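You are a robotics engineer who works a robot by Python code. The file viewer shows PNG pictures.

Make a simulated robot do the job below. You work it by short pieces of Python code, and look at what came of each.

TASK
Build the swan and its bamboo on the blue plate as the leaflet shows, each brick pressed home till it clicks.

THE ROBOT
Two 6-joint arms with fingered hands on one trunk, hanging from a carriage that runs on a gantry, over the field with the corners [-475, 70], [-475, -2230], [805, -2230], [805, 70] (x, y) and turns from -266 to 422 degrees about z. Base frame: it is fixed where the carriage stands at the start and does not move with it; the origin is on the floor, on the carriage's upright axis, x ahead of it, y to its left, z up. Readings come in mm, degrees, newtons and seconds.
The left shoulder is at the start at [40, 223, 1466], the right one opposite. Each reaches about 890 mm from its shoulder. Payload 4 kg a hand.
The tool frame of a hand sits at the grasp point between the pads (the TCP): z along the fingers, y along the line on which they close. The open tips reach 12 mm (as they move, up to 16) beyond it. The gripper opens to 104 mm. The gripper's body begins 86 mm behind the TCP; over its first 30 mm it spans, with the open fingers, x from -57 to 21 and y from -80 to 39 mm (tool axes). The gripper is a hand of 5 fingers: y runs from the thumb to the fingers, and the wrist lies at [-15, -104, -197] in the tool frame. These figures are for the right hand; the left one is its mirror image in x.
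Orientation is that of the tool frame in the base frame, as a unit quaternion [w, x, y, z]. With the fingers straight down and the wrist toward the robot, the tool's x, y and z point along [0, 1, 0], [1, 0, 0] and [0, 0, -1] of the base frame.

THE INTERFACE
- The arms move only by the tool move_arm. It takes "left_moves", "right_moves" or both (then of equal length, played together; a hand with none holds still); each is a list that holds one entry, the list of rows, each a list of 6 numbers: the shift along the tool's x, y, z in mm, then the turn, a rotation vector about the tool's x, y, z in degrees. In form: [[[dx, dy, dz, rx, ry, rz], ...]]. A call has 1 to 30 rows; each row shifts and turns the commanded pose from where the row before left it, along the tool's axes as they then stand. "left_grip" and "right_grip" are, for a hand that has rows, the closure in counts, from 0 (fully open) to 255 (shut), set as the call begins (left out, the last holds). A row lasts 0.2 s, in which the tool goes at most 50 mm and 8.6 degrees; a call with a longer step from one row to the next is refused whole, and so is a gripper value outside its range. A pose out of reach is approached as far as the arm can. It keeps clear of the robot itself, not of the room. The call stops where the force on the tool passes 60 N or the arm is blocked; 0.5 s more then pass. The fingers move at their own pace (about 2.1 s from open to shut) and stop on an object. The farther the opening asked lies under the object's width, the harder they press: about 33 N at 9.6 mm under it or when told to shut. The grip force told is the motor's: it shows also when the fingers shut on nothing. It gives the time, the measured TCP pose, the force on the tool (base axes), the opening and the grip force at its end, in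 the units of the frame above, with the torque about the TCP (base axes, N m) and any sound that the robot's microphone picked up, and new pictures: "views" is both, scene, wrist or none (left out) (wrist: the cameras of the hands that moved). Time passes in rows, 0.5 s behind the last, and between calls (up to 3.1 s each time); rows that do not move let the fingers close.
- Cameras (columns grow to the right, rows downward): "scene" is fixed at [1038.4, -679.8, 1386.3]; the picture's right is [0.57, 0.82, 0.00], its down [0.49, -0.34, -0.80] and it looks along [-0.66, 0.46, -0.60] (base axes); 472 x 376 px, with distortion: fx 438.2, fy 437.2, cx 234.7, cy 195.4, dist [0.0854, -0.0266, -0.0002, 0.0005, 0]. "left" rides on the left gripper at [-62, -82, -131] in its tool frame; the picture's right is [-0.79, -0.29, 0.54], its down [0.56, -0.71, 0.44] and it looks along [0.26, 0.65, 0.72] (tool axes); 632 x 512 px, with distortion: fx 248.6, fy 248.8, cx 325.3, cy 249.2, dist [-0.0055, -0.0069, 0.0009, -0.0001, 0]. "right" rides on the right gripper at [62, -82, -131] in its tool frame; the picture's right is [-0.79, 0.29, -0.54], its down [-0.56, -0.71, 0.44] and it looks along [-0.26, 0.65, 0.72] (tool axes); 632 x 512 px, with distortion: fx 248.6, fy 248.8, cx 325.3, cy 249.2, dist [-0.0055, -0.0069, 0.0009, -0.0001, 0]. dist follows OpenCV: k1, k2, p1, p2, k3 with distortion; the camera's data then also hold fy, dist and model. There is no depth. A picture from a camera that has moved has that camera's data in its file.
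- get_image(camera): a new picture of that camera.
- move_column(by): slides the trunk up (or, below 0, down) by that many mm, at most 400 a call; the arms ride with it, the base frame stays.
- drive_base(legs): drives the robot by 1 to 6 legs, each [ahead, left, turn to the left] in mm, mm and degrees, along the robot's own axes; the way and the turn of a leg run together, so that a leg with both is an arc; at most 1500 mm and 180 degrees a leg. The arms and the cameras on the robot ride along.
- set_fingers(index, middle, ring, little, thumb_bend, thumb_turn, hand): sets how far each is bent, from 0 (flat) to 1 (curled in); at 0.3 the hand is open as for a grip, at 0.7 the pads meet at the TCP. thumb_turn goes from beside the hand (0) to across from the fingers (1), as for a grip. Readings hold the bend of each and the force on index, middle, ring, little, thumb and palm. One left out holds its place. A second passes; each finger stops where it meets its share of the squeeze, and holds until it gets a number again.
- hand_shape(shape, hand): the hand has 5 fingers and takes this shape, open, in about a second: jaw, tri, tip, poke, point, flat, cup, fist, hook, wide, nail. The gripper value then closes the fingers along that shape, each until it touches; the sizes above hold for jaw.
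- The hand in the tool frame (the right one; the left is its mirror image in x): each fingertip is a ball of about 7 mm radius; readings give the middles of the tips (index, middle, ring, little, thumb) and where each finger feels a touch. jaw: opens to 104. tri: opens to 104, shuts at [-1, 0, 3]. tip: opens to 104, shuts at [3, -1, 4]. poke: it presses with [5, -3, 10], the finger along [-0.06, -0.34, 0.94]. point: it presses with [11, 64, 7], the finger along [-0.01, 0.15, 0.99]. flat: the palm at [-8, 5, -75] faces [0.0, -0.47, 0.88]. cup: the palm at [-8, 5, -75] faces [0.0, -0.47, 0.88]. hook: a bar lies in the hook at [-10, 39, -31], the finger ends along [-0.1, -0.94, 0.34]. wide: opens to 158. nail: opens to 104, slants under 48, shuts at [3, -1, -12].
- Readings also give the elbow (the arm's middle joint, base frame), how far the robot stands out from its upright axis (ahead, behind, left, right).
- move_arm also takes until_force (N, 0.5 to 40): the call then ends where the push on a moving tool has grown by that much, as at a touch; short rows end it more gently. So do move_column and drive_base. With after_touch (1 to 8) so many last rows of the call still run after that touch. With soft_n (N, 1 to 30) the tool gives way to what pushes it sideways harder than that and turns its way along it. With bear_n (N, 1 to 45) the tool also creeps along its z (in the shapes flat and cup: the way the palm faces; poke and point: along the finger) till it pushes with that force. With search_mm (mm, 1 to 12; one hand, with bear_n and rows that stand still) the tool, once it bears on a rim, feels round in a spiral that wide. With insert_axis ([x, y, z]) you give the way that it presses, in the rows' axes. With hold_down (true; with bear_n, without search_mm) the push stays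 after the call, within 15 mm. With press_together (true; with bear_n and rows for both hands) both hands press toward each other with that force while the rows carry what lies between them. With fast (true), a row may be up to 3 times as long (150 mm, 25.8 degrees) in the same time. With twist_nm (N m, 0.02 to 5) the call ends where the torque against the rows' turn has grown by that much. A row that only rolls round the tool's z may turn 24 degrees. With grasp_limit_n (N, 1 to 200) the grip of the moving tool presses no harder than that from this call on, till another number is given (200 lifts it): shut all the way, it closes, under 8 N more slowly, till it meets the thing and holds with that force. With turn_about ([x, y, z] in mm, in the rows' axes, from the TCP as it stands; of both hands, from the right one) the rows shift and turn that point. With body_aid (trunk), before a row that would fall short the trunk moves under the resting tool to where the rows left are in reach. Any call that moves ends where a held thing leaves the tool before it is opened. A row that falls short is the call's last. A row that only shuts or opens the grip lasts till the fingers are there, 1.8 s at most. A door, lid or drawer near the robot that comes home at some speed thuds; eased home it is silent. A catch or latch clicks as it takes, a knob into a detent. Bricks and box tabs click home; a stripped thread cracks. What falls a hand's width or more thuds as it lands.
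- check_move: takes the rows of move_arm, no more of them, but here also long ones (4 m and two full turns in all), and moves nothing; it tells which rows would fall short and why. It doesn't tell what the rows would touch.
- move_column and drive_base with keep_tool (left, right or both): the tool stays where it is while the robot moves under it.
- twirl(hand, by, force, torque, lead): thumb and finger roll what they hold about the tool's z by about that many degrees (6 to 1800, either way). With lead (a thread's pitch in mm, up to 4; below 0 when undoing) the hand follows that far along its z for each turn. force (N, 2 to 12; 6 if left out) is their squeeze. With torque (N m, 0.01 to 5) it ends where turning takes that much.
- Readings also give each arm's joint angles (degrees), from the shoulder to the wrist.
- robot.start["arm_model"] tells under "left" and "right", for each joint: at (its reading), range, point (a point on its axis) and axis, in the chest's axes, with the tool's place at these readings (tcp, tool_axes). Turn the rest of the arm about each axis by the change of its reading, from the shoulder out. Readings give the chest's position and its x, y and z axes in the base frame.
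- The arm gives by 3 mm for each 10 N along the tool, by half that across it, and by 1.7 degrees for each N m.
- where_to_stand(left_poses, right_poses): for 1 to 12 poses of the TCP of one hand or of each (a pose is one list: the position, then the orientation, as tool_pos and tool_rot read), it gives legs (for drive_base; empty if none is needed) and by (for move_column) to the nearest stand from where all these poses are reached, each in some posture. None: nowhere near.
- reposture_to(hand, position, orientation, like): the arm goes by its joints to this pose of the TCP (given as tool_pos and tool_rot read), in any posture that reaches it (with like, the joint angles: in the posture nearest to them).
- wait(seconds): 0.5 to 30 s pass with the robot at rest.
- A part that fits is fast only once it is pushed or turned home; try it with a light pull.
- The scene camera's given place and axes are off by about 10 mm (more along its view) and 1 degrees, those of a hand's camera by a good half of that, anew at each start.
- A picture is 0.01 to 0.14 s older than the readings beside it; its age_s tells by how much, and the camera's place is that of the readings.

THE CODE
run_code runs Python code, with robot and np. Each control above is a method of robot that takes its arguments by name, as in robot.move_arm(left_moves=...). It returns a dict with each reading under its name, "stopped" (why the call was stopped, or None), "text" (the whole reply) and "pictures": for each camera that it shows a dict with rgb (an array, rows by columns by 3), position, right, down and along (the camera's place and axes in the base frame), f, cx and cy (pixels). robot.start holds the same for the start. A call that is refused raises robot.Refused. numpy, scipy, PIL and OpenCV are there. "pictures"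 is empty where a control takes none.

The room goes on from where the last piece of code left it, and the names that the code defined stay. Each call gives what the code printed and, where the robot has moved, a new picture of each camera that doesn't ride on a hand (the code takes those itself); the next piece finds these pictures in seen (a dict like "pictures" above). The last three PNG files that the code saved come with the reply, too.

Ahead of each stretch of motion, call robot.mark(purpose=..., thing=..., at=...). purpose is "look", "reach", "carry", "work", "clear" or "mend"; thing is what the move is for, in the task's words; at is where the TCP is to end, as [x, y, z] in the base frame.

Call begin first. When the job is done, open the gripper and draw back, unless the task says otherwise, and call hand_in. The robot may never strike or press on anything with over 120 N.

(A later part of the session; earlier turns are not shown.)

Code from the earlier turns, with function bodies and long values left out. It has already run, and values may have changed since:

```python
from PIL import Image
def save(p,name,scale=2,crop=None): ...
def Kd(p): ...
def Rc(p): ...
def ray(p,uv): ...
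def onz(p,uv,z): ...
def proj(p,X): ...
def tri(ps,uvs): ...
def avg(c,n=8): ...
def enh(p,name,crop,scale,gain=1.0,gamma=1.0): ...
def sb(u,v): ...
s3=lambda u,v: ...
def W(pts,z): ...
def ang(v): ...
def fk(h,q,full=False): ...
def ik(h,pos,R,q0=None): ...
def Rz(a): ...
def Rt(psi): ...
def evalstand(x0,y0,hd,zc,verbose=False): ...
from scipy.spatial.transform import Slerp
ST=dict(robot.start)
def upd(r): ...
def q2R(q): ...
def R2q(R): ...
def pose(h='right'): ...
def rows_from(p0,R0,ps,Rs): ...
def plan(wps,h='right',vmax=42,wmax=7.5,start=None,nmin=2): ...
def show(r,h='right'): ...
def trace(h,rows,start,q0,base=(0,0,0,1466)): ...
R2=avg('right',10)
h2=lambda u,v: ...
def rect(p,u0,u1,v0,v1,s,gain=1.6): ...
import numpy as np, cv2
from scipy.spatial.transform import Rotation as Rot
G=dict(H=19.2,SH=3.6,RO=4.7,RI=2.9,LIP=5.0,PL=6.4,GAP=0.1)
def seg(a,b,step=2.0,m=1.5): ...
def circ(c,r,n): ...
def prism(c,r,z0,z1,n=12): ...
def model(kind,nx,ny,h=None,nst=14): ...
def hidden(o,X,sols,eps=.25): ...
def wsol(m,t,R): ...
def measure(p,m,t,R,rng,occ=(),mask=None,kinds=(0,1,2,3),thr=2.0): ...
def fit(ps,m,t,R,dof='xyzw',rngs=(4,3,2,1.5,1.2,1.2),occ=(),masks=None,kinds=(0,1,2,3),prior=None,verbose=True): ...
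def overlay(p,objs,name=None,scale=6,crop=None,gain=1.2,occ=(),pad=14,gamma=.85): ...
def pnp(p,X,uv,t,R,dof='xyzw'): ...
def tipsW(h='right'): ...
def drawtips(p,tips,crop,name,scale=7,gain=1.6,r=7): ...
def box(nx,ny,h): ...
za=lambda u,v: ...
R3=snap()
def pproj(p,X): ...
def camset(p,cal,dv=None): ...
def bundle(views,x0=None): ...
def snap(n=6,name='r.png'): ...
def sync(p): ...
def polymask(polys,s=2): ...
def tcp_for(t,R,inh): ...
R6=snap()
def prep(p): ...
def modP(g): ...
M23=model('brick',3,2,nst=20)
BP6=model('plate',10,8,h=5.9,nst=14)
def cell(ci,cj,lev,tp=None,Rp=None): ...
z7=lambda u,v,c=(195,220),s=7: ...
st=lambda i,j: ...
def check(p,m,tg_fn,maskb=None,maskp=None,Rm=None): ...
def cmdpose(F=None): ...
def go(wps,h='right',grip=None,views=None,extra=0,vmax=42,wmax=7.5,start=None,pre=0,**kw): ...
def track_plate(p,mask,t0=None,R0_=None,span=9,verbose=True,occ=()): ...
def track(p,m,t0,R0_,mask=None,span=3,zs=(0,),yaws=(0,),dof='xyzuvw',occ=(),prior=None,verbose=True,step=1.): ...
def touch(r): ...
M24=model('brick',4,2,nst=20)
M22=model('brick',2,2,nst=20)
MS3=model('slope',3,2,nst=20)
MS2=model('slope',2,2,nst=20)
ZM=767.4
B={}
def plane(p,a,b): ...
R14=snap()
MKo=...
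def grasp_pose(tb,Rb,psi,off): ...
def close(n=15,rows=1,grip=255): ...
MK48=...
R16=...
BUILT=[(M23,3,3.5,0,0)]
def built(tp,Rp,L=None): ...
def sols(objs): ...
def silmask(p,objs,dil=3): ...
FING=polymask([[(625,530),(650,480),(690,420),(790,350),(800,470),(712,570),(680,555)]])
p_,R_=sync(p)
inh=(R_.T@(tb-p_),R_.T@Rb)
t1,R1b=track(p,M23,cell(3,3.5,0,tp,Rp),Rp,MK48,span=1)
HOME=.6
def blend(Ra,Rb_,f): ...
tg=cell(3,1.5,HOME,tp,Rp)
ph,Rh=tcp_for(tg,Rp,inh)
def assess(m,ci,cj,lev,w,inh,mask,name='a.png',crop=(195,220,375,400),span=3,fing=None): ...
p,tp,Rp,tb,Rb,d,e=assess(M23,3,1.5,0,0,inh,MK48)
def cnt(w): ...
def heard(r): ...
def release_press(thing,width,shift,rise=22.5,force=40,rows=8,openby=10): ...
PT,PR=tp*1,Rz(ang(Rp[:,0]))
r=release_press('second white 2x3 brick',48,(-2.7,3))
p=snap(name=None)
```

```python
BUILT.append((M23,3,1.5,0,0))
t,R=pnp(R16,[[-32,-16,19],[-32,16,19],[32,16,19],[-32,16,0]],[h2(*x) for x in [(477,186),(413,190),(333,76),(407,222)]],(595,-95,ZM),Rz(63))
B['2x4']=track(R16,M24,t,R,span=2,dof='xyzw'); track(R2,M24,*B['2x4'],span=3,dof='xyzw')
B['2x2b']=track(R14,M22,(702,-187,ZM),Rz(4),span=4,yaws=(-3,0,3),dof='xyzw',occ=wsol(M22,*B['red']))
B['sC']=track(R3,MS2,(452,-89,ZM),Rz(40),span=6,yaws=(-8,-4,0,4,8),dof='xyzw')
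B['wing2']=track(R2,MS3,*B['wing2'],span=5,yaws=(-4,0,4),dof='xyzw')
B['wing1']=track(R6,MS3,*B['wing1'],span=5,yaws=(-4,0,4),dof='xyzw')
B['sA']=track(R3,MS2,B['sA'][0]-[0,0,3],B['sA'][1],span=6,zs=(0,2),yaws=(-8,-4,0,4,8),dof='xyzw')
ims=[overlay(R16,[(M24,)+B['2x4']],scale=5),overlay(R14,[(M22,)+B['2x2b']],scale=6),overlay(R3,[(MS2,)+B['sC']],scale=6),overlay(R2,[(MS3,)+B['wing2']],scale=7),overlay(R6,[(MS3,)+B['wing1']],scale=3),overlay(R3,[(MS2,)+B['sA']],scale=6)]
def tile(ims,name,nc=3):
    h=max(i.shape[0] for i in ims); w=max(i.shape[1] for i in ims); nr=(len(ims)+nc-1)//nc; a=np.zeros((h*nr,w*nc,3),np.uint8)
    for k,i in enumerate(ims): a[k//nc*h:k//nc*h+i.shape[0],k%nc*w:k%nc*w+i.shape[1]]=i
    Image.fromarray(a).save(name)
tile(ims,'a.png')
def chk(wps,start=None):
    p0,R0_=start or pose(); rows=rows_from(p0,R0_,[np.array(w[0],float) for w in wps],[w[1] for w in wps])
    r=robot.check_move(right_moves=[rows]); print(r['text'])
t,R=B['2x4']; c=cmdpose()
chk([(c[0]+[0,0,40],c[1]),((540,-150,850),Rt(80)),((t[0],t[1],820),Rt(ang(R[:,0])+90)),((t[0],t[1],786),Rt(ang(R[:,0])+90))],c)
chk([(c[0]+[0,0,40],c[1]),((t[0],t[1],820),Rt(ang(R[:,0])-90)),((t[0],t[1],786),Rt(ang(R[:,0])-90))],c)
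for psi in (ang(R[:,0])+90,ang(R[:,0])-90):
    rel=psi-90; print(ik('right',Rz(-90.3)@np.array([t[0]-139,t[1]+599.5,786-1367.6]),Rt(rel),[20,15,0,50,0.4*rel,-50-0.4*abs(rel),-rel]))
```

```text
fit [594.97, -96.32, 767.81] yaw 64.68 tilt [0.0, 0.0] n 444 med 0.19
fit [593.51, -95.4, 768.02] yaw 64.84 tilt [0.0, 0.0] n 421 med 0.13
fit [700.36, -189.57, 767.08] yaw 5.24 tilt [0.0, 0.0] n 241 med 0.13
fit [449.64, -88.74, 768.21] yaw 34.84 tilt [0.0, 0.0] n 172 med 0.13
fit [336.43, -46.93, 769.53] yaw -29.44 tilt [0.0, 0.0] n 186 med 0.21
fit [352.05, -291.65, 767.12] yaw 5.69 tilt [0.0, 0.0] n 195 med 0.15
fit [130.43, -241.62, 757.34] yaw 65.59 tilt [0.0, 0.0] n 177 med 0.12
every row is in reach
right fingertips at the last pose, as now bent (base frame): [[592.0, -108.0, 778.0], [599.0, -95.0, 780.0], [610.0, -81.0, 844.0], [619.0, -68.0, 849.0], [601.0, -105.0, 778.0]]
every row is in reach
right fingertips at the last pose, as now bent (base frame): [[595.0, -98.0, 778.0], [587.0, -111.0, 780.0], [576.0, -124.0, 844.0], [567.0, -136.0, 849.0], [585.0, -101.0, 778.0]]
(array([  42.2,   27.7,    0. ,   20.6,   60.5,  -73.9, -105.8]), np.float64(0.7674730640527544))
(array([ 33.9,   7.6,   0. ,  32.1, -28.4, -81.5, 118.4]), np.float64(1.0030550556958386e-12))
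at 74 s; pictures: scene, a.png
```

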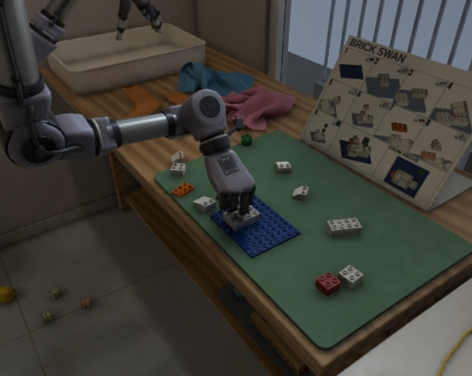

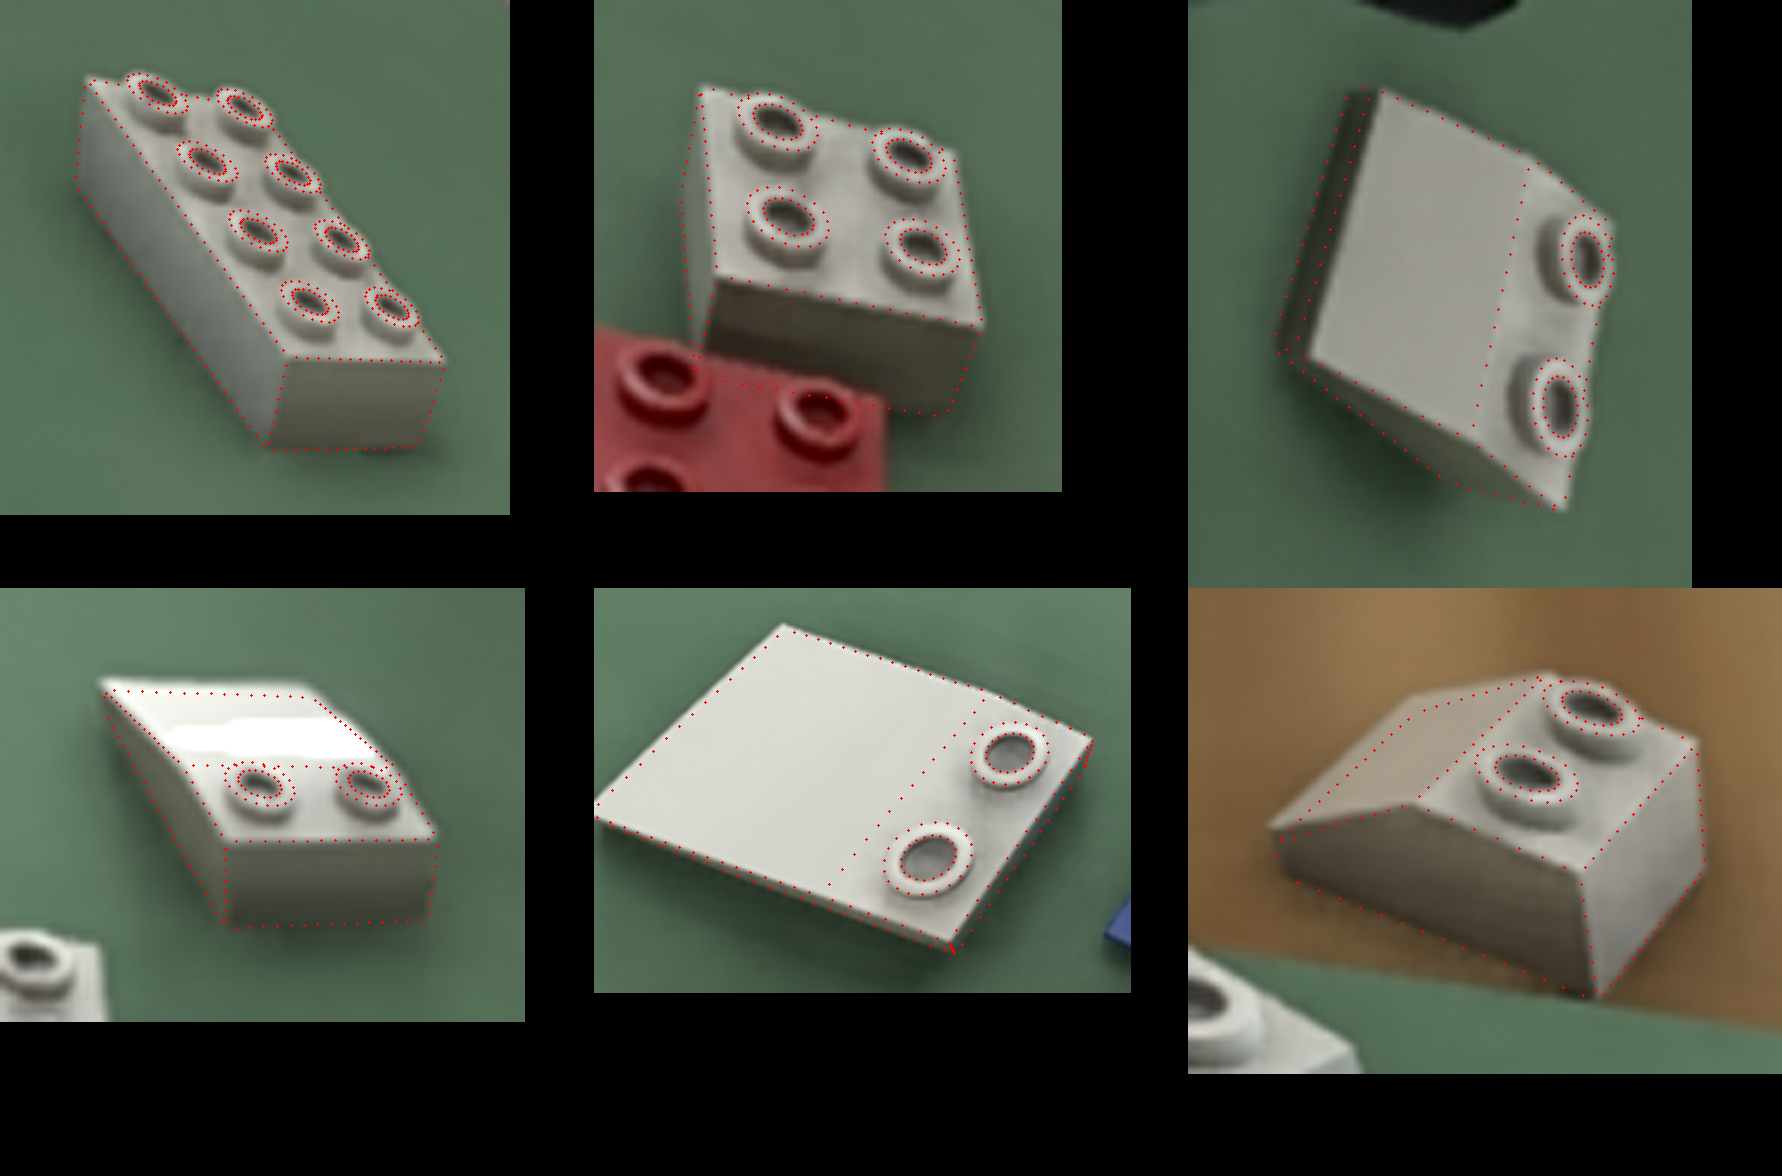

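```python
for lip in [5,6,6.5,7,7.5,8]:
    G['LIP']=lip; m2=model('slope',2,2,nst=20); m3=model('slope',3,2,nst=20); print('LIP',lip)
    fit(R3,m2,(449.6,-88.7,768),Rz(34.8),'xyzw',rngs=(2,1.5,1,1)); fit(R3,m2,*B['sA'],'xyzw',rngs=(2,1.5,1,1)); fit(R2,m3,*B['wing2'],'xyzw',rngs=(2,1.5,1,1)); fit(R6,m3,*B['wing1'],'xyzw',rngs=(2,1.5,1,1))
t,R=B['2x4']; psi=ang(R[:,0])-90; c=cmdpose()
robot.mark(purpose='reach',thing='white 2x4 brick',at=[t[0],t[1],ZM+19])
r=go([(c[0]+[0,0,28],c[1]),(c[0]+[50,55,50],Rt(-8)),((t[0]-10,t[1]-12,838),Rt(psi+1)),((t[0],t[1],820),Rt(psi))],start=c,grip=cnt(54),extra=2,vmax=40)
print(ST['right_joint angles'])
p=snap(); p_,R_=sync(p)
tb,Rb=track(p,M24,t,R,MKo,span=4.5,step=1.5,yaws=(-2,0,2),dof='xyzw')
print('in hand',R_.T@(tb-p_)); overlay(p,[(M24,tb,Rb)],'a.png',9,gain=1.3);
```

```text
LIP 5
fit [449.71, -88.68, 768.12] yaw 34.99 tilt [0.0, 0.0] n 172 med 0.12
fit [130.52, -241.63, 757.4] yaw 65.59 tilt [0.0, 0.0] n 179 med 0.12
fit [336.93, -47.69, 770.4] yaw -29.24 tilt [0.0, 0.0] n 187 med 0.18
fit [352.08, -291.68, 767.35] yaw 5.67 tilt [0.0, 0.0] n 189 med 0.21
LIP 6
fit [449.99, -88.35, 767.73] yaw 35.21 tilt [0.0, 0.0] n 186 med 0.12
fit [130.73, -241.62, 757.61] yaw 65.56 tilt [0.0, 0.0] n 186 med 0.13
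fit [336.42, -47.32, 769.86] yaw -28.64 tilt [0.0, 0.0] n 195 med 0.14
fit [352.06, -291.71, 767.34] yaw 5.80 tilt [0.0, 0.0] n 197 med 0.13
LIP 6.5
fit [450.05, -88.29, 767.66] yaw 35.30 tilt [0.0, 0.0] n 188 med 0.13
fit [131.29, -241.63, 758.03] yaw 65.65 tilt [0.0, 0.0] n 197 med 0.13
fit [335.54, -46.27, 768.48] yaw -28.44 tilt [0.0, 0.0] n 196 med 0.13
fit [352.03, -291.68, 766.94] yaw 5.90 tilt [0.0, 0.0] n 197 med 0.13
LIP 7
fit [449.79, -88.66, 768.02] yaw 35.39 tilt [0.0, 0.0] n 188 med 0.12
fit [130.37, -241.63, 757.27] yaw 65.65 tilt [0.0, 0.0] n 199 med 0.12
fit [334.57, -45.09, 766.94] yaw -28.30 tilt [0.0, 0.0] n 197 med 0.13
fit [351.99, -291.64, 766.49] yaw 5.98 tilt [0.0, 0.0] n 196 med 0.14
LIP 7.5
fit [449.67, -88.87, 768.21] yaw 35.41 tilt [0.0, 0.0] n 187 med 0.13
fit [129.51, -241.63, 756.56] yaw 65.66 tilt [0.0, 0.0] n 197 med 0.13
fit [333.71, -44.04, 765.56] yaw -28.13 tilt [0.0, 0.0] n 201 med 0.18
fit [351.97, -291.62, 766.12] yaw 6.06 tilt [0.0, 0.0] n 195 med 0.24
LIP 8
fit [449.79, -88.72, 768.04] yaw 35.51 tilt [0.0, 0.0] n 184 med 0.13
fit [129.95, -241.62, 756.94] yaw 65.58 tilt [0.0, 0.0] n 185 med 0.13
fit [332.79, -42.94, 764.1] yaw -27.94 tilt [0.0, 0.0] n 200 med 0.23
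fit [351.95, -291.64, 766.1] yaw 6.10 tilt [0.0, 0.0] n 195 med 0.24
t 76.1 stopped None | pos [ 593.5 -103.3  814.8] psi -25.58 zax [-0.003, -0.011, -1.0] F [-0.2, -0.4, 0.1] T [0.01, 0.03, -0.02] w 53.8 gf 0.0 ff [0.0, 0.0, 0.0, 0.1, 0.1, 0.0]
   > right joints allow a turn about the tool's z of: [20.0, -190.0]
   > stops so far: 1
[30.0, 7.9, 0.0, 44.6, -27.3, -90.0, 114.4]
fit [593.96, -97.59, 767.39] yaw 64.73 tilt [0.0, 0.0] n 372 med 0.13
in hand [ 4.2 -1.  46. ]
at 76 s; pictures: scene, r.png, a.png
```

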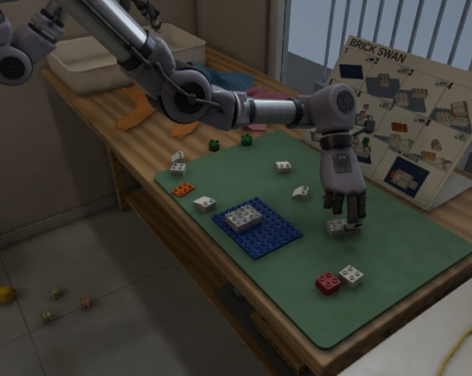

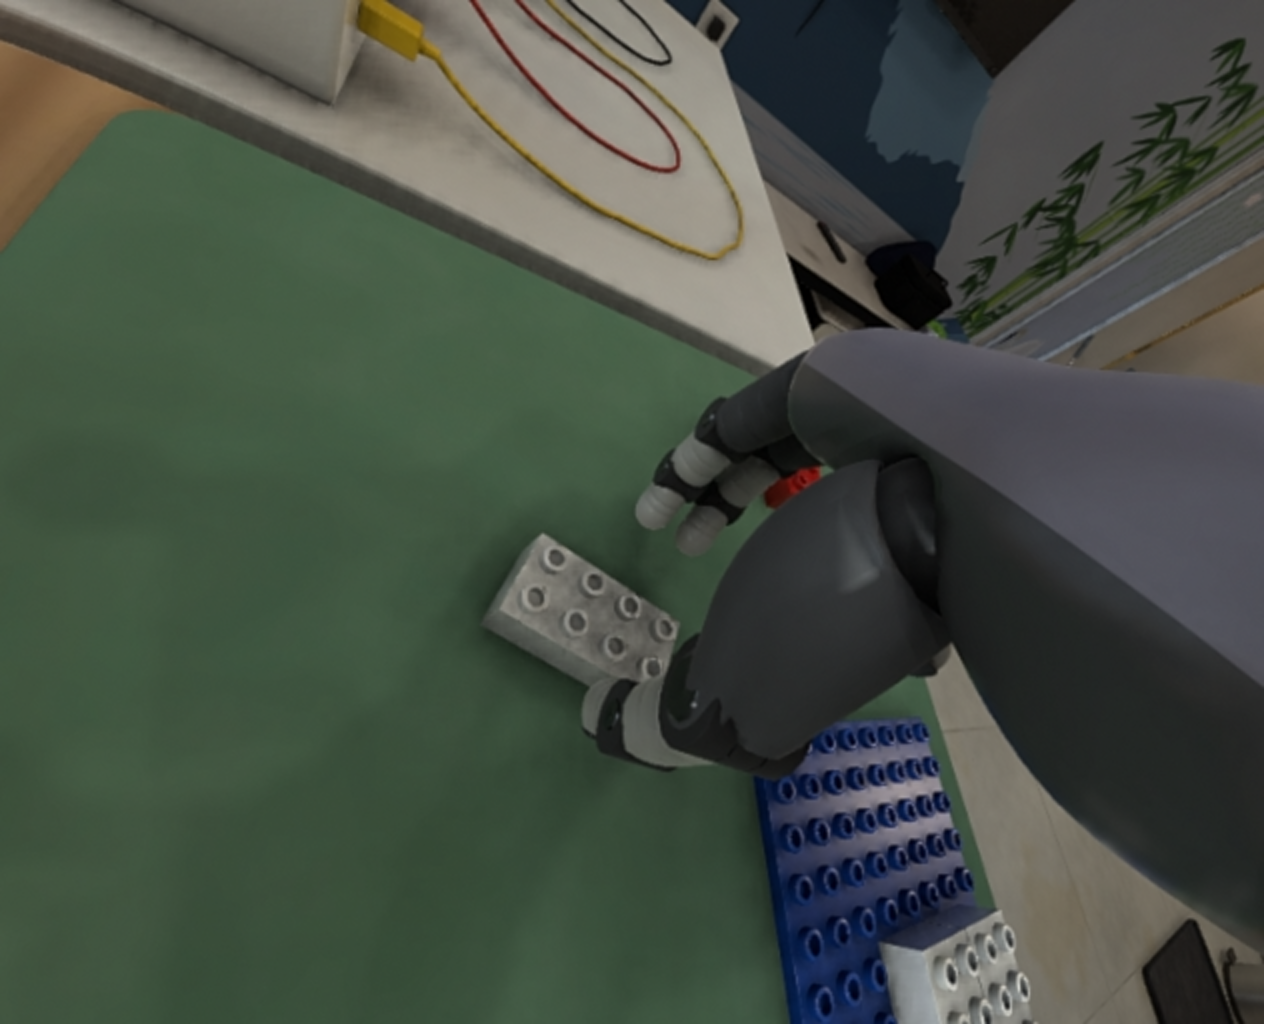

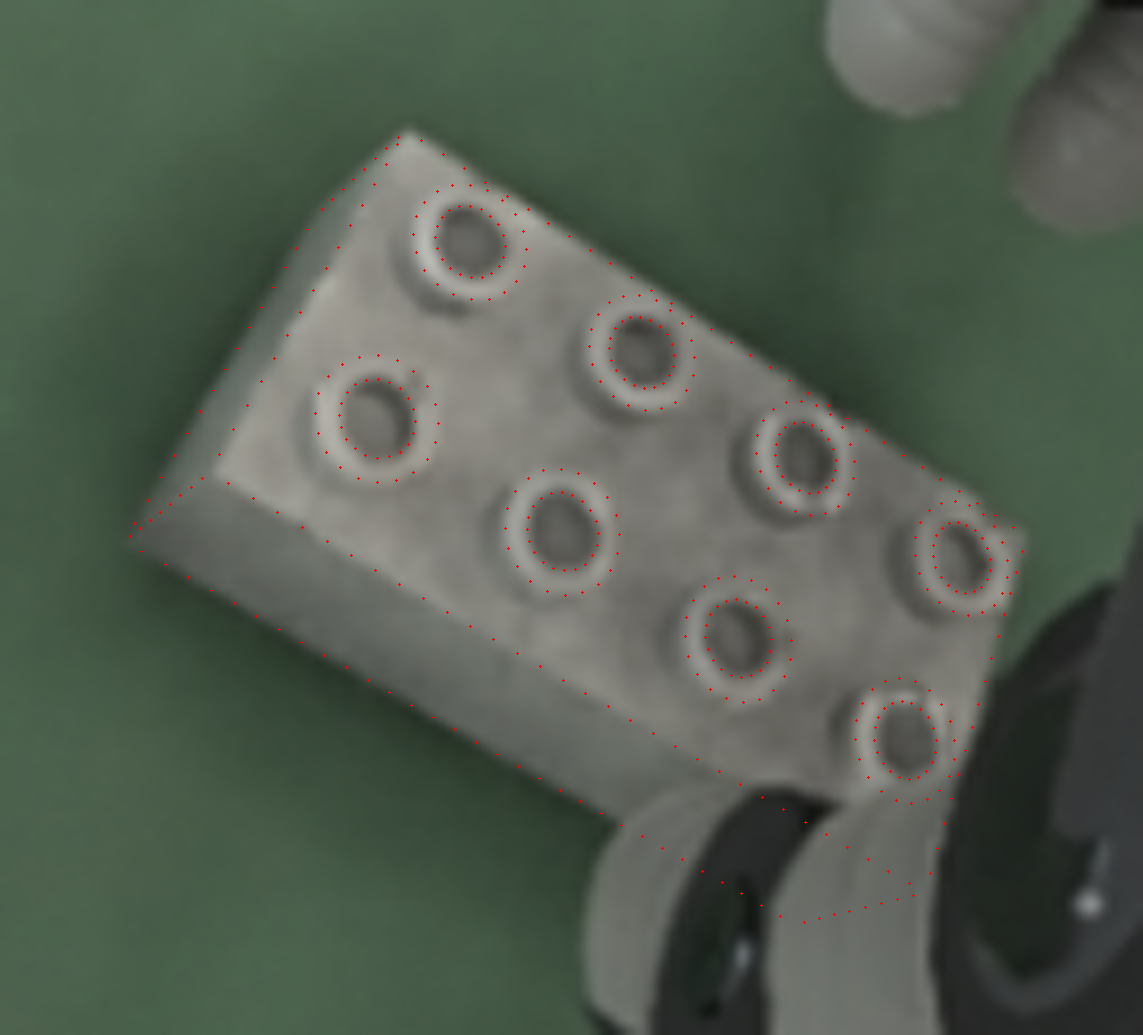

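```python
G['LIP']=6.6; MS3=model('slope',3,2,nst=20); MS2=model('slope',2,2,nst=20)
def cmdpose(F=None):
    p,R=pose(); F=np.array(ST['right_wrist_force'] if F is None else F,float)
    if np.linalg.norm(F)<2.5: return p,R
    f=R.T@F; return p-R@(f*[.3,.3,.41]),R
pg,Rg=grasp_pose(tb,Rb,ang(Rb[:,0])-90,(-1,-.5,18.8))
r=go([(pg+[0,0,14],Rg),(pg,Rg)],vmax=12)
r=close(16)
p=snap(name=None); p_,R_=sync(p)
MK32=polymask([[(595,665),(603,636),(626,630),(650,636),(672,632),(692,612),(712,570),(745,525),(800,470),(785,380),(830,325),(1264,370),(1264,960),(950,690),(790,760),(660,735),(595,690)]])
tb,Rb=track(p,M24,tb,Rb,MK32,span=2,zs=(0,1))
inh=(R_.T@(tb-p_),R_.T@Rb); print('in hand',inh[0])
if ST['right_grip_force']>8 and 22<ST['right_width']<34:
    tg=cell(6.5,2.5,HOME); ph,Rh=tcp_for(tg+[8,0,12],PR@Rz(180),inh); Rh=Rt(ang(Rh[:,1]))
    robot.mark(purpose='carry',thing='white 2x4 brick',at=list(map(float,ph+[-8,0,-12])))
    r=go([(p_+[-2,-6,28],Rt(-20)),(p_+[-30,-80,55],Rt(35)),(ph+[12,10,22],Rt(84)),(ph,Rh)],extra=2)
    p=snap()
    def hover(p,m,inh,mask,ci,cj,lev,w,fing=None,span=7,name='a.png',crop=(195,200,395,400)):
        p_,R_=sync(p)
        tb,Rb=track(p,m,p_+R_@inh[0],R_@inh[1],mask,span=2,zs=(-1,0,1))
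        inh=(R_.T@(tb-p_),R_.T@Rb); print('in hand',inh[0])
        tp,Rp=track_plate(p,mask|(FING if fing is None else fing)|silmask(p,built(PT,PR)+[(m,tb,Rb)],6),span=span)
        print('held - home',Rp.T@(tb-cell(ci,cj,lev+HOME,tp,Rp)),'rot',Rot.from_matrix(Rp.T@Rb@Rz(-w)).as_rotvec(degrees=True))
        overlay(p,[(m,tb,Rb),(BP6,tp,Rp)]+built(tp+[0,0,HOME],Rp),name,6,crop=crop,gain=1.4)
        return inh,tp,Rp,tb,Rb
    inh,tp,Rp,tb,Rb=hover(p,M24,inh,MK32,6.5,2.5,0,180)
```

```text
t 77.2 stopped None | pos [594.4 -99.  787. ] psi -25.48 zax [0.001, -0.002, -1.0] F [-0.5, -0.5, 0.0] T [-0.02, -0.02, -0.03] w 53.8 gf 0.1 ff [0.0, 0.1, 0.1, 0.1, 0.0, 0.0]
   > right joints allow a turn about the tool's z of: [10.0, -180.0]
   > stops so far: 1
t 79.1 stopped None | pos [594.3 -99.1 787.1] psi -25.48 zax [0.001, -0.002, -1.0] F [0.2, -0.8, -0.4] T [0.01, -0.01, -0.03] w 26.0 gf 16.2 ff [7.3, 7.1, 0.0, 0.0, 14.4, 0.0]
   > right joints allow a turn about the tool's z of: [10.0, -180.0]
   > stops so far: 1
   tips [[6.4, 18.6, 3.9], [-10.0, 18.6, 3.6], [-25.8, -6.9, -60.0], [-41.8, -9.4, -65.2], [-0.2, -22.0, 2.6]] touch [[6.7, 13.3, 4.6], [-9.9, 14.5, 4.0], None, None, [0.2, -17.3, 2.6]] meanF [0.22, -0.04, 0.05]
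fit [593.82, -98.47, 767.27] yaw 64.30 tilt [0.2, 0.9] n 308 med 0.13
in hand [-0.4 -0.4 17.7]
t 82.9 stopped None | pos [ 513.1 -254.4  804.1] psi 89.54 zax [-0.002, 0.006, -1.0] F [-0.5, -0.3, -0.6] T [-0.04, 0.02, 0.0] w 25.6 gf 16.0 ff [7.4, 7.2, 0.0, 0.0, 14.7, 0.0]
   > right joints allow a turn about the tool's z of: [140.0, -130.0]
   > stops so far: 1
fit [514.28, -255.45, 785.35] yaw 179.59 tilt [-0.9, 0.0] n 304 med 0.13
in hand [-0.4 -0.6 17.7]
fit [479.5, -239.58, 767.19] yaw 0.50 tilt [0.1, -0.1] n 1017 med 0.15
held - home [ 2.6 -0.1 11.8] rot [-0.1 -1.1 -0.9]
at 83 s; pictures: scene, r.png, a.png
```

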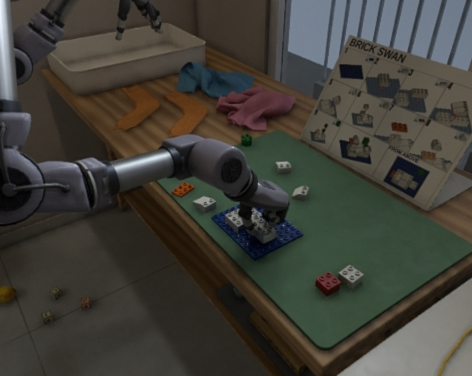

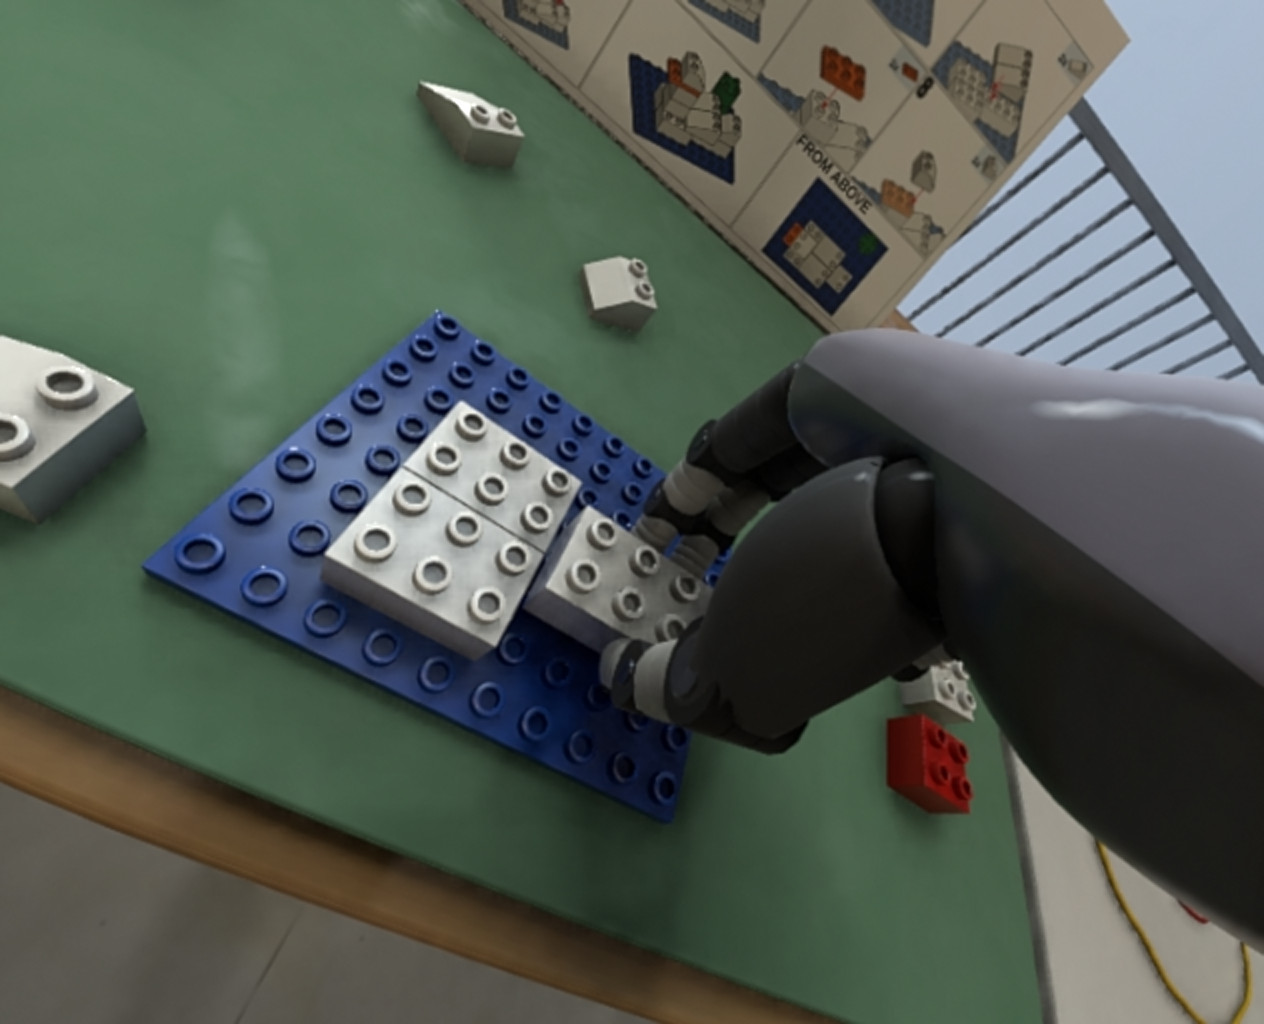

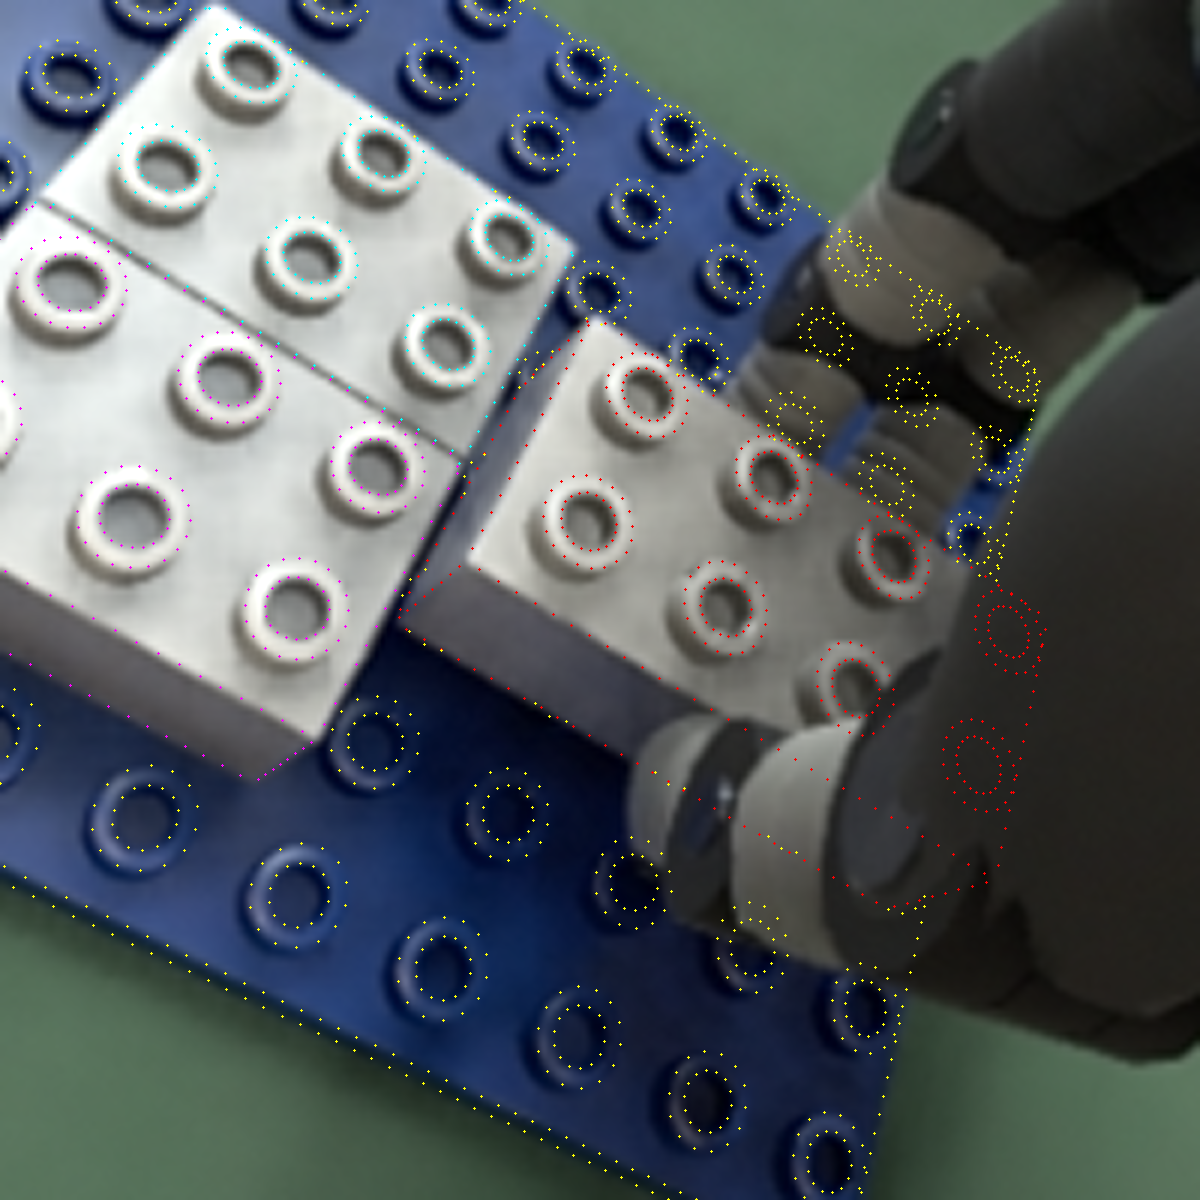

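```python
def setdown(thing,m,inh,ci,cj,lev,w,tp,Rp,side=(0,0),depth=.5,vmax=4):
    global PT,PR
    PT,PR=tp*1,Rz(ang(Rp[:,0]))
    tg=cell(ci,cj,lev+HOME,tp,Rp); ph,Rh=tcp_for(tg,PR@Rz(w),inh)
    robot.mark(purpose='carry',thing=thing,at=list(map(float,ph)))
    r=go([(ph+[side[0],side[1],7],Rh),(ph+[0,0,-depth],Rh)],vmax=vmax,extra=1); touch(r); return r
r=setdown('white 2x4 brick',M24,inh,6.5,2.5,0,180,tp,Rp,side=(.4,0))
p,tp,Rp,tb,Rb,d,e=assess(M24,6.5,2.5,0,180,inh,MK32)
```

```text
t 83.9 stopped None | pos [ 510.4 -255.3  795.7] psi 90.57 zax [-0.016, 0.004, -1.0] F [0.0, -1.9, 7.3] T [-0.04, -0.01, 0.05] w 25.6 gf 16.0 ff [7.9, 7.5, 0.0, 0.0, 16.8, 0.0]
   > right joints allow a turn about the tool's z of: [150.0, -130.0]
   > stops so far: 1
   tips [[6.4, 18.6, 3.9], [-10.0, 18.6, 3.6], [-26.9, -4.8, -66.0], [-43.1, -7.5, -70.4], [-0.2, -22.0, 2.6]] touch [[6.6, 14.7, 3.8], [-10.2, 14.5, 4.7], None, None, [-0.2, -18.5, 3.3]] meanF None
fit [510.79, -255.31, 777.48] yaw -179.70 tilt [-0.0, 0.2] n 275 med 0.13
fit [478.55, -239.47, 767.84] yaw 0.42 tilt [0.1, -0.2] n 1032 med 0.13
brick - home [ 0.1 -0.   3.2] rot [-0.4 -0.1 -0.1] in hand [-0.2 -0.7 17. ]
at 84 s; pictures: scene, a.png
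```

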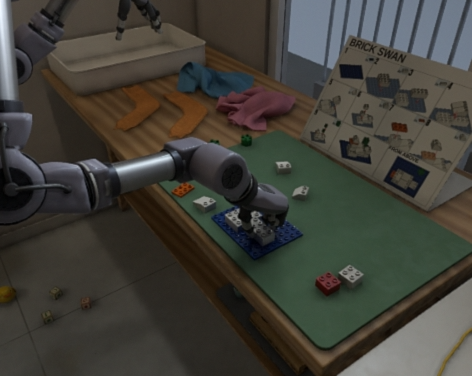

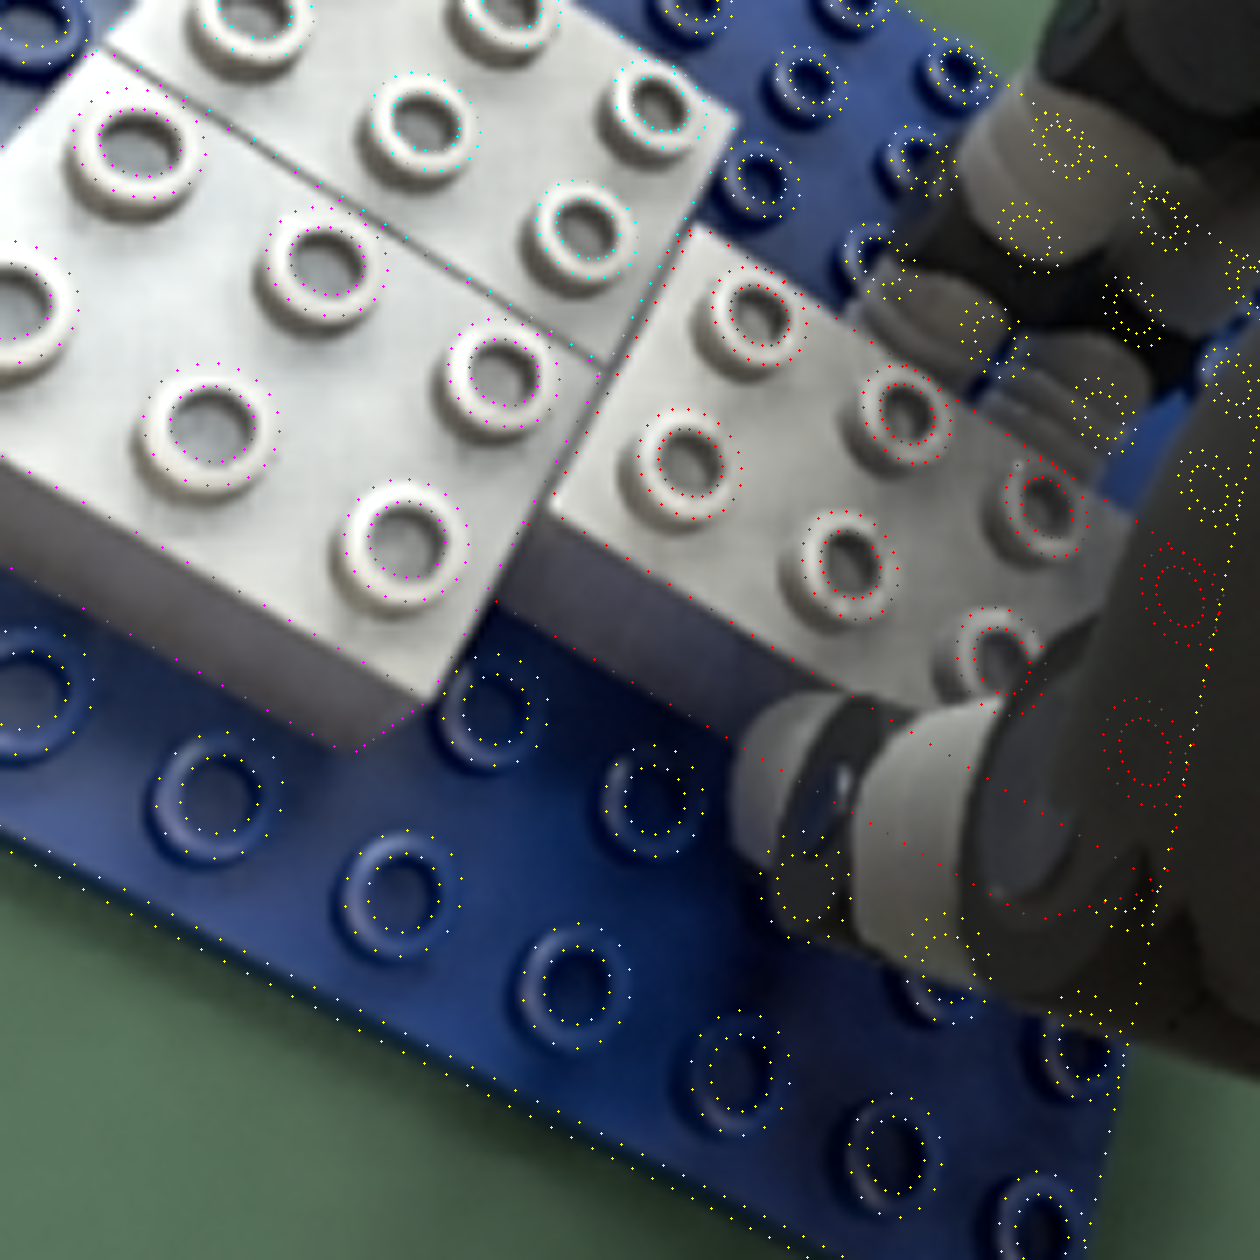

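```python
def letgo(thing,width,shift,rise,openby=10):
    p_,R_=pose(); at=p_+R_@np.array([shift[0],shift[1],-15.])
    robot.mark(purpose='work',thing=thing,at=list(map(float,at)))
    a=rise-4
    r=upd(robot.move_arm(right_moves=[[[0,0,-1.5,0,0,0],[0,0,-2.5,0,0,0],[0,0,-a*.5,0,0,0],[0,0,-a*.5,0,0,0]]],right_grip=cnt(width+openby))); show(r)
    if r['stopped']: return r
    n=int(np.ceil((width+openby)/10.))
    r=upd(robot.move_arm(right_moves=[[[shift[0]/3,shift[1]/3,0,0,0,0]]*3+[[0]*6]*max(0,n-3)],right_grip=250)); show(r); touch(r)
    return r
def press(force=38,n=12,step=2.5,back=(8,10,10)):
    rows=[[0,0,step,0,0,0]]*n+[[0,0,-b,0,0,0] for b in back]
    r=upd(robot.move_arm(right_moves=[rows],until_force=force,after_touch=len(back))); show(r); touch(r); return r
PT,PR=tp*1,Rz(ang(Rp[:,0]))
r=letgo('white 2x4 brick',32,(0,3),25)
if not r['stopped']: r=press(38)
p=snap(name=None); p_,R_=sync(p)
MKc=polymask([[(603,600),(625,575),(612,550),(630,520),(650,480),(690,420),(790,350),(830,325),(1264,370),(1264,960),(950,690),(780,720),(680,680),(610,640)]])
def verify(p,L,mask=None,name='a.png',crop=(150,200,400,420),span=6):
    global PT,PR
    mask=MKc if mask is None else mask
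    tp,Rp=track_plate(p,mask|silmask(p,built(PT,PR),6),span=span); PT,PR=tp*1,Rz(ang(Rp[:,0]))
    for k in L:
        m,ci,cj,lev,w=BUILT[k]; oth=[b for i,b in enumerate(BUILT) if b is not BUILT[k]]
        tb,Rb=track(p,m,cell(ci,cj,lev+HOME,tp,Rp),Rp@Rz(w),mask,span=1,zs=(0,1,2,3),occ=sols(built(tp+[0,0,HOME],Rp,oth)),verbose=False)
        print(k,'brick - home',Rp.T@(tb-cell(ci,cj,lev+HOME,tp,Rp)),'rot',Rot.from_matrix(Rp.T@Rb@Rz(-w)).as_rotvec(degrees=True))
    overlay(p,[(BP6,tp,Rp)]+built(tp+[0,0,HOME],Rp),name,5,crop=crop,gain=1.4)
    return tp,Rp
BUILT.append((M24,6.5,2.5,0,0))
tp,Rp=verify(p,[0,1,2])
```

```text
t 85.2 stopped None | pos [ 509.5 -254.   817. ] psi 90.46 zax [-0.016, 0.004, -1.0] F [-1.3, 0.3, 0.5] T [0.0, -0.03, 0.01] w 40.8 gf 0.0 ff [0.0, 0.0, 0.1, 0.0, 0.0, 0.1]
   > right joints allow a turn about the tool's z of: [130.0, -120.0]
   > stops so far: 1
t 86.7 stopped None | pos [ 510.2 -252.5  816.9] psi 90.46 zax [-0.016, 0.004, -1.0] F [0.0, 0.5, 0.4] T [0.0, 0.0, -0.02] w 6.8 gf 0.0 ff [0.0, 0.1, 0.0, 0.0, 0.1, 0.0]
   > right joints allow a turn about the tool's z of: [130.0, -120.0]
   > stops so far: 1
   tips [[5.7, 9.3, 3.9], [-10.0, 8.9, 4.4], [-26.2, -6.7, -54.6], [-40.8, -9.8, -61.8], [-0.1, -13.8, 3.2]] touch None meanF [-0.08, 0.38, -0.01]
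t 90.6 stopped None | pos [ 508.6 -249.3  834.9] psi 90.8 zax [-0.014, 0.006, -1.0] F [-0.3, -0.4, -0.5] T [0.0, -0.01, 0.02] w 2.5 gf 0.0 ff [0.1, 0.0, 0.0, 0.0, 0.1, 0.1]
   > right joints allow a turn about the tool's z of: [130.0, -120.0]
   > a touch in row 12; it went on from row 13
   > heard: click
   > stops so far: 1
   tips [[6.7, 8.5, 2.9], [-9.8, 7.6, 4.6], [-26.2, -6.7, -54.6], [-40.8, -9.8, -61.8], [-0.1, -9.1, 2.7]] touch None meanF None
fit [479.01, -240.48, 767.14] yaw -0.12 tilt [0.0, -0.3] n 1162 med 0.13
0 brick - home [-0.1  0.4 -0.6] rot [ 0.4  0.1 -0. ]
1 brick - home [-0.  -0.1 -0.6] rot [-0.4  0.3  0.1]
2 brick - home [ 0.2  0.  -0.5] rot [-0.1 -0.3 -0.2]
at 91 s; pictures: scene, a.png
```

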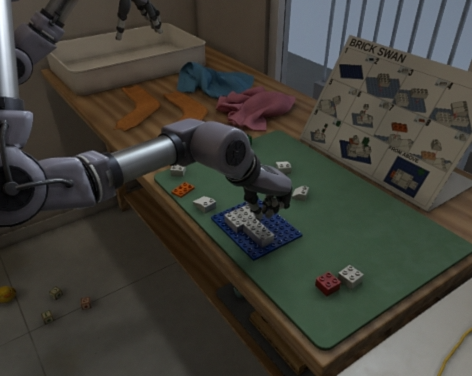

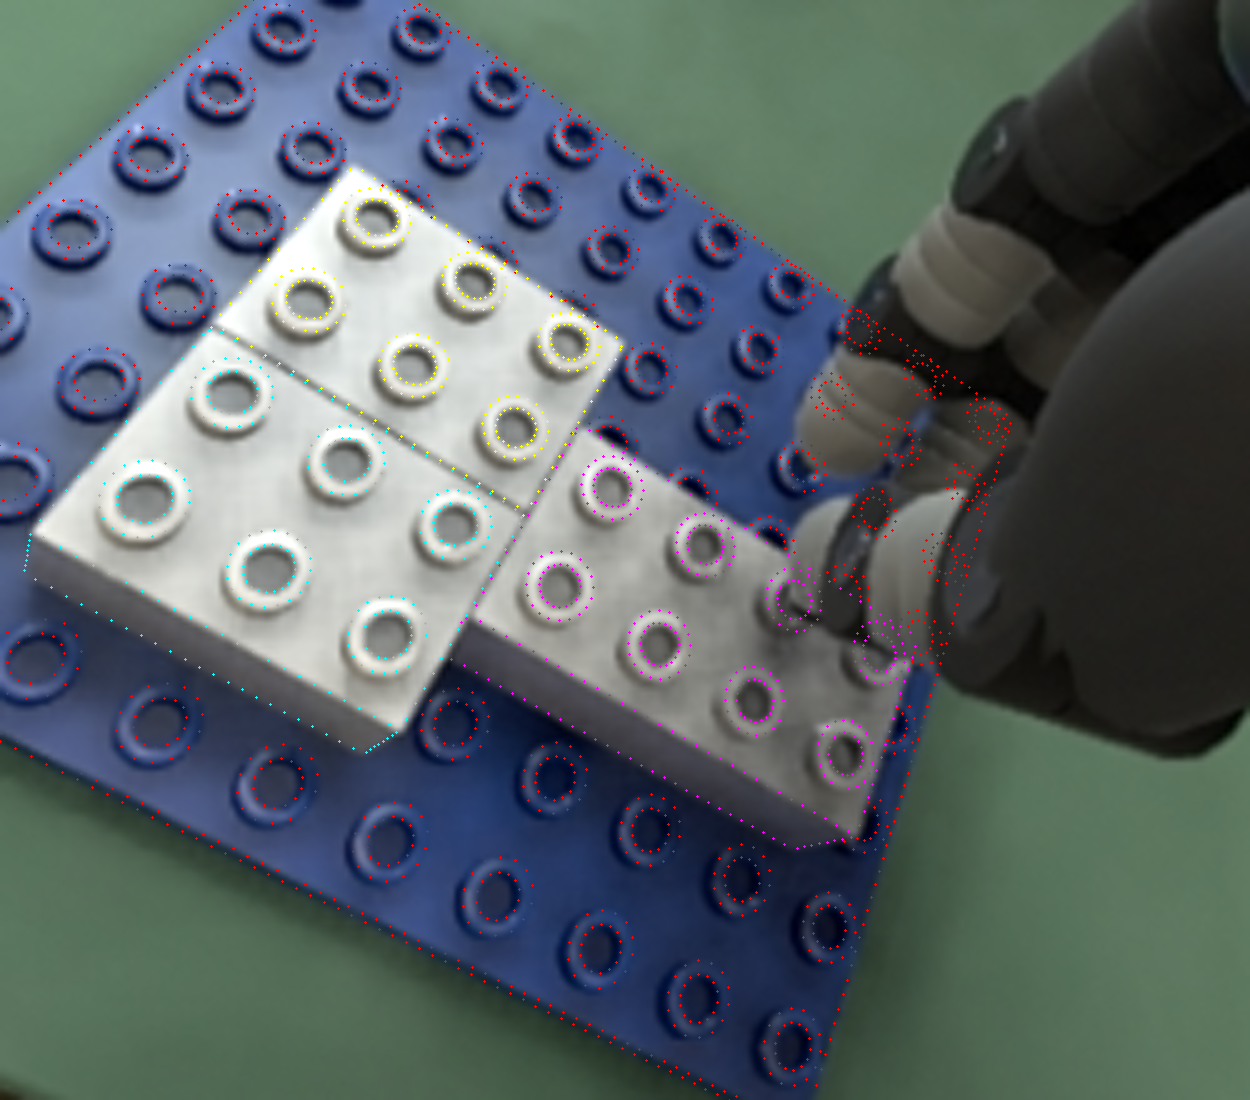

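```python
B['wing2']=fit(R2,MS3,*B['wing2'],'xyzw',rngs=(2,1.5,1,1))[:2]; B['wing1']=fit(R6,MS3,*B['wing1'],'xyzw',rngs=(2,1.5,1,1))[:2]
t,R=B['wing2']; t=np.array([t[0],t[1],ZM]); psi=ang(R[:,0])+90
pg,Rg=grasp_pose(t,R,psi,(5,-.5,16))
robot.mark(purpose='reach',thing='far white wing slope',at=list(map(float,pg)))
p_,R_=pose()
r=go([((p_+pg)/2+[0,0,42],Rt(76)),(pg+[0,0,33],Rg)],grip=cnt(54),extra=2)
print(ST['right_joint angles'])
p=snap(); p_,R_=sync(p)
tb,Rb=track(p,MS3,t,R,MKo,span=4.5,step=1.5,yaws=(-2,0,2),dof='xyzw')
print('in hand',R_.T@(tb-p_)); overlay(p,[(MS3,tb,Rb)],'a.png',9,gain=1.3);
```

```text
fit [335.26, -45.95, 768.06] yaw -28.42 tilt [0.0, 0.0] n 194 med 0.13
fit [352.02, -291.67, 766.84] yaw 5.91 tilt [0.0, 0.0] n 197 med 0.13
t 92.5 stopped None | pos [367.5 -82.2 836. ] psi 66.82 zax [0.0, 0.0, -1.0] F [0.4, 0.1, 0.5] T [0.0, 0.01, -0.04] w 53.5 gf 0.2 ff [0.0, 0.1, 0.0, 0.0, 0.1, 0.0]
   > right hand out of reach, approached as far as the arm can: row 7 (row 7: the arm would meet the robot's body; short by 32.0 mm and 3.0 degrees)
   > right joints allow a turn about the tool's z of: [0.0, -160.0]
   > stops so far: 1
[5.8, -11.6, 0.0, 86.0, -28.5, -58.6, 28.9]
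fit [335.72, -45.47, 767.66] yaw -28.41 tilt [0.0, 0.0] n 187 med 0.12
in hand [45.2 21.4 66.5]
at 92 s; pictures: scene, r.png, a.png
```

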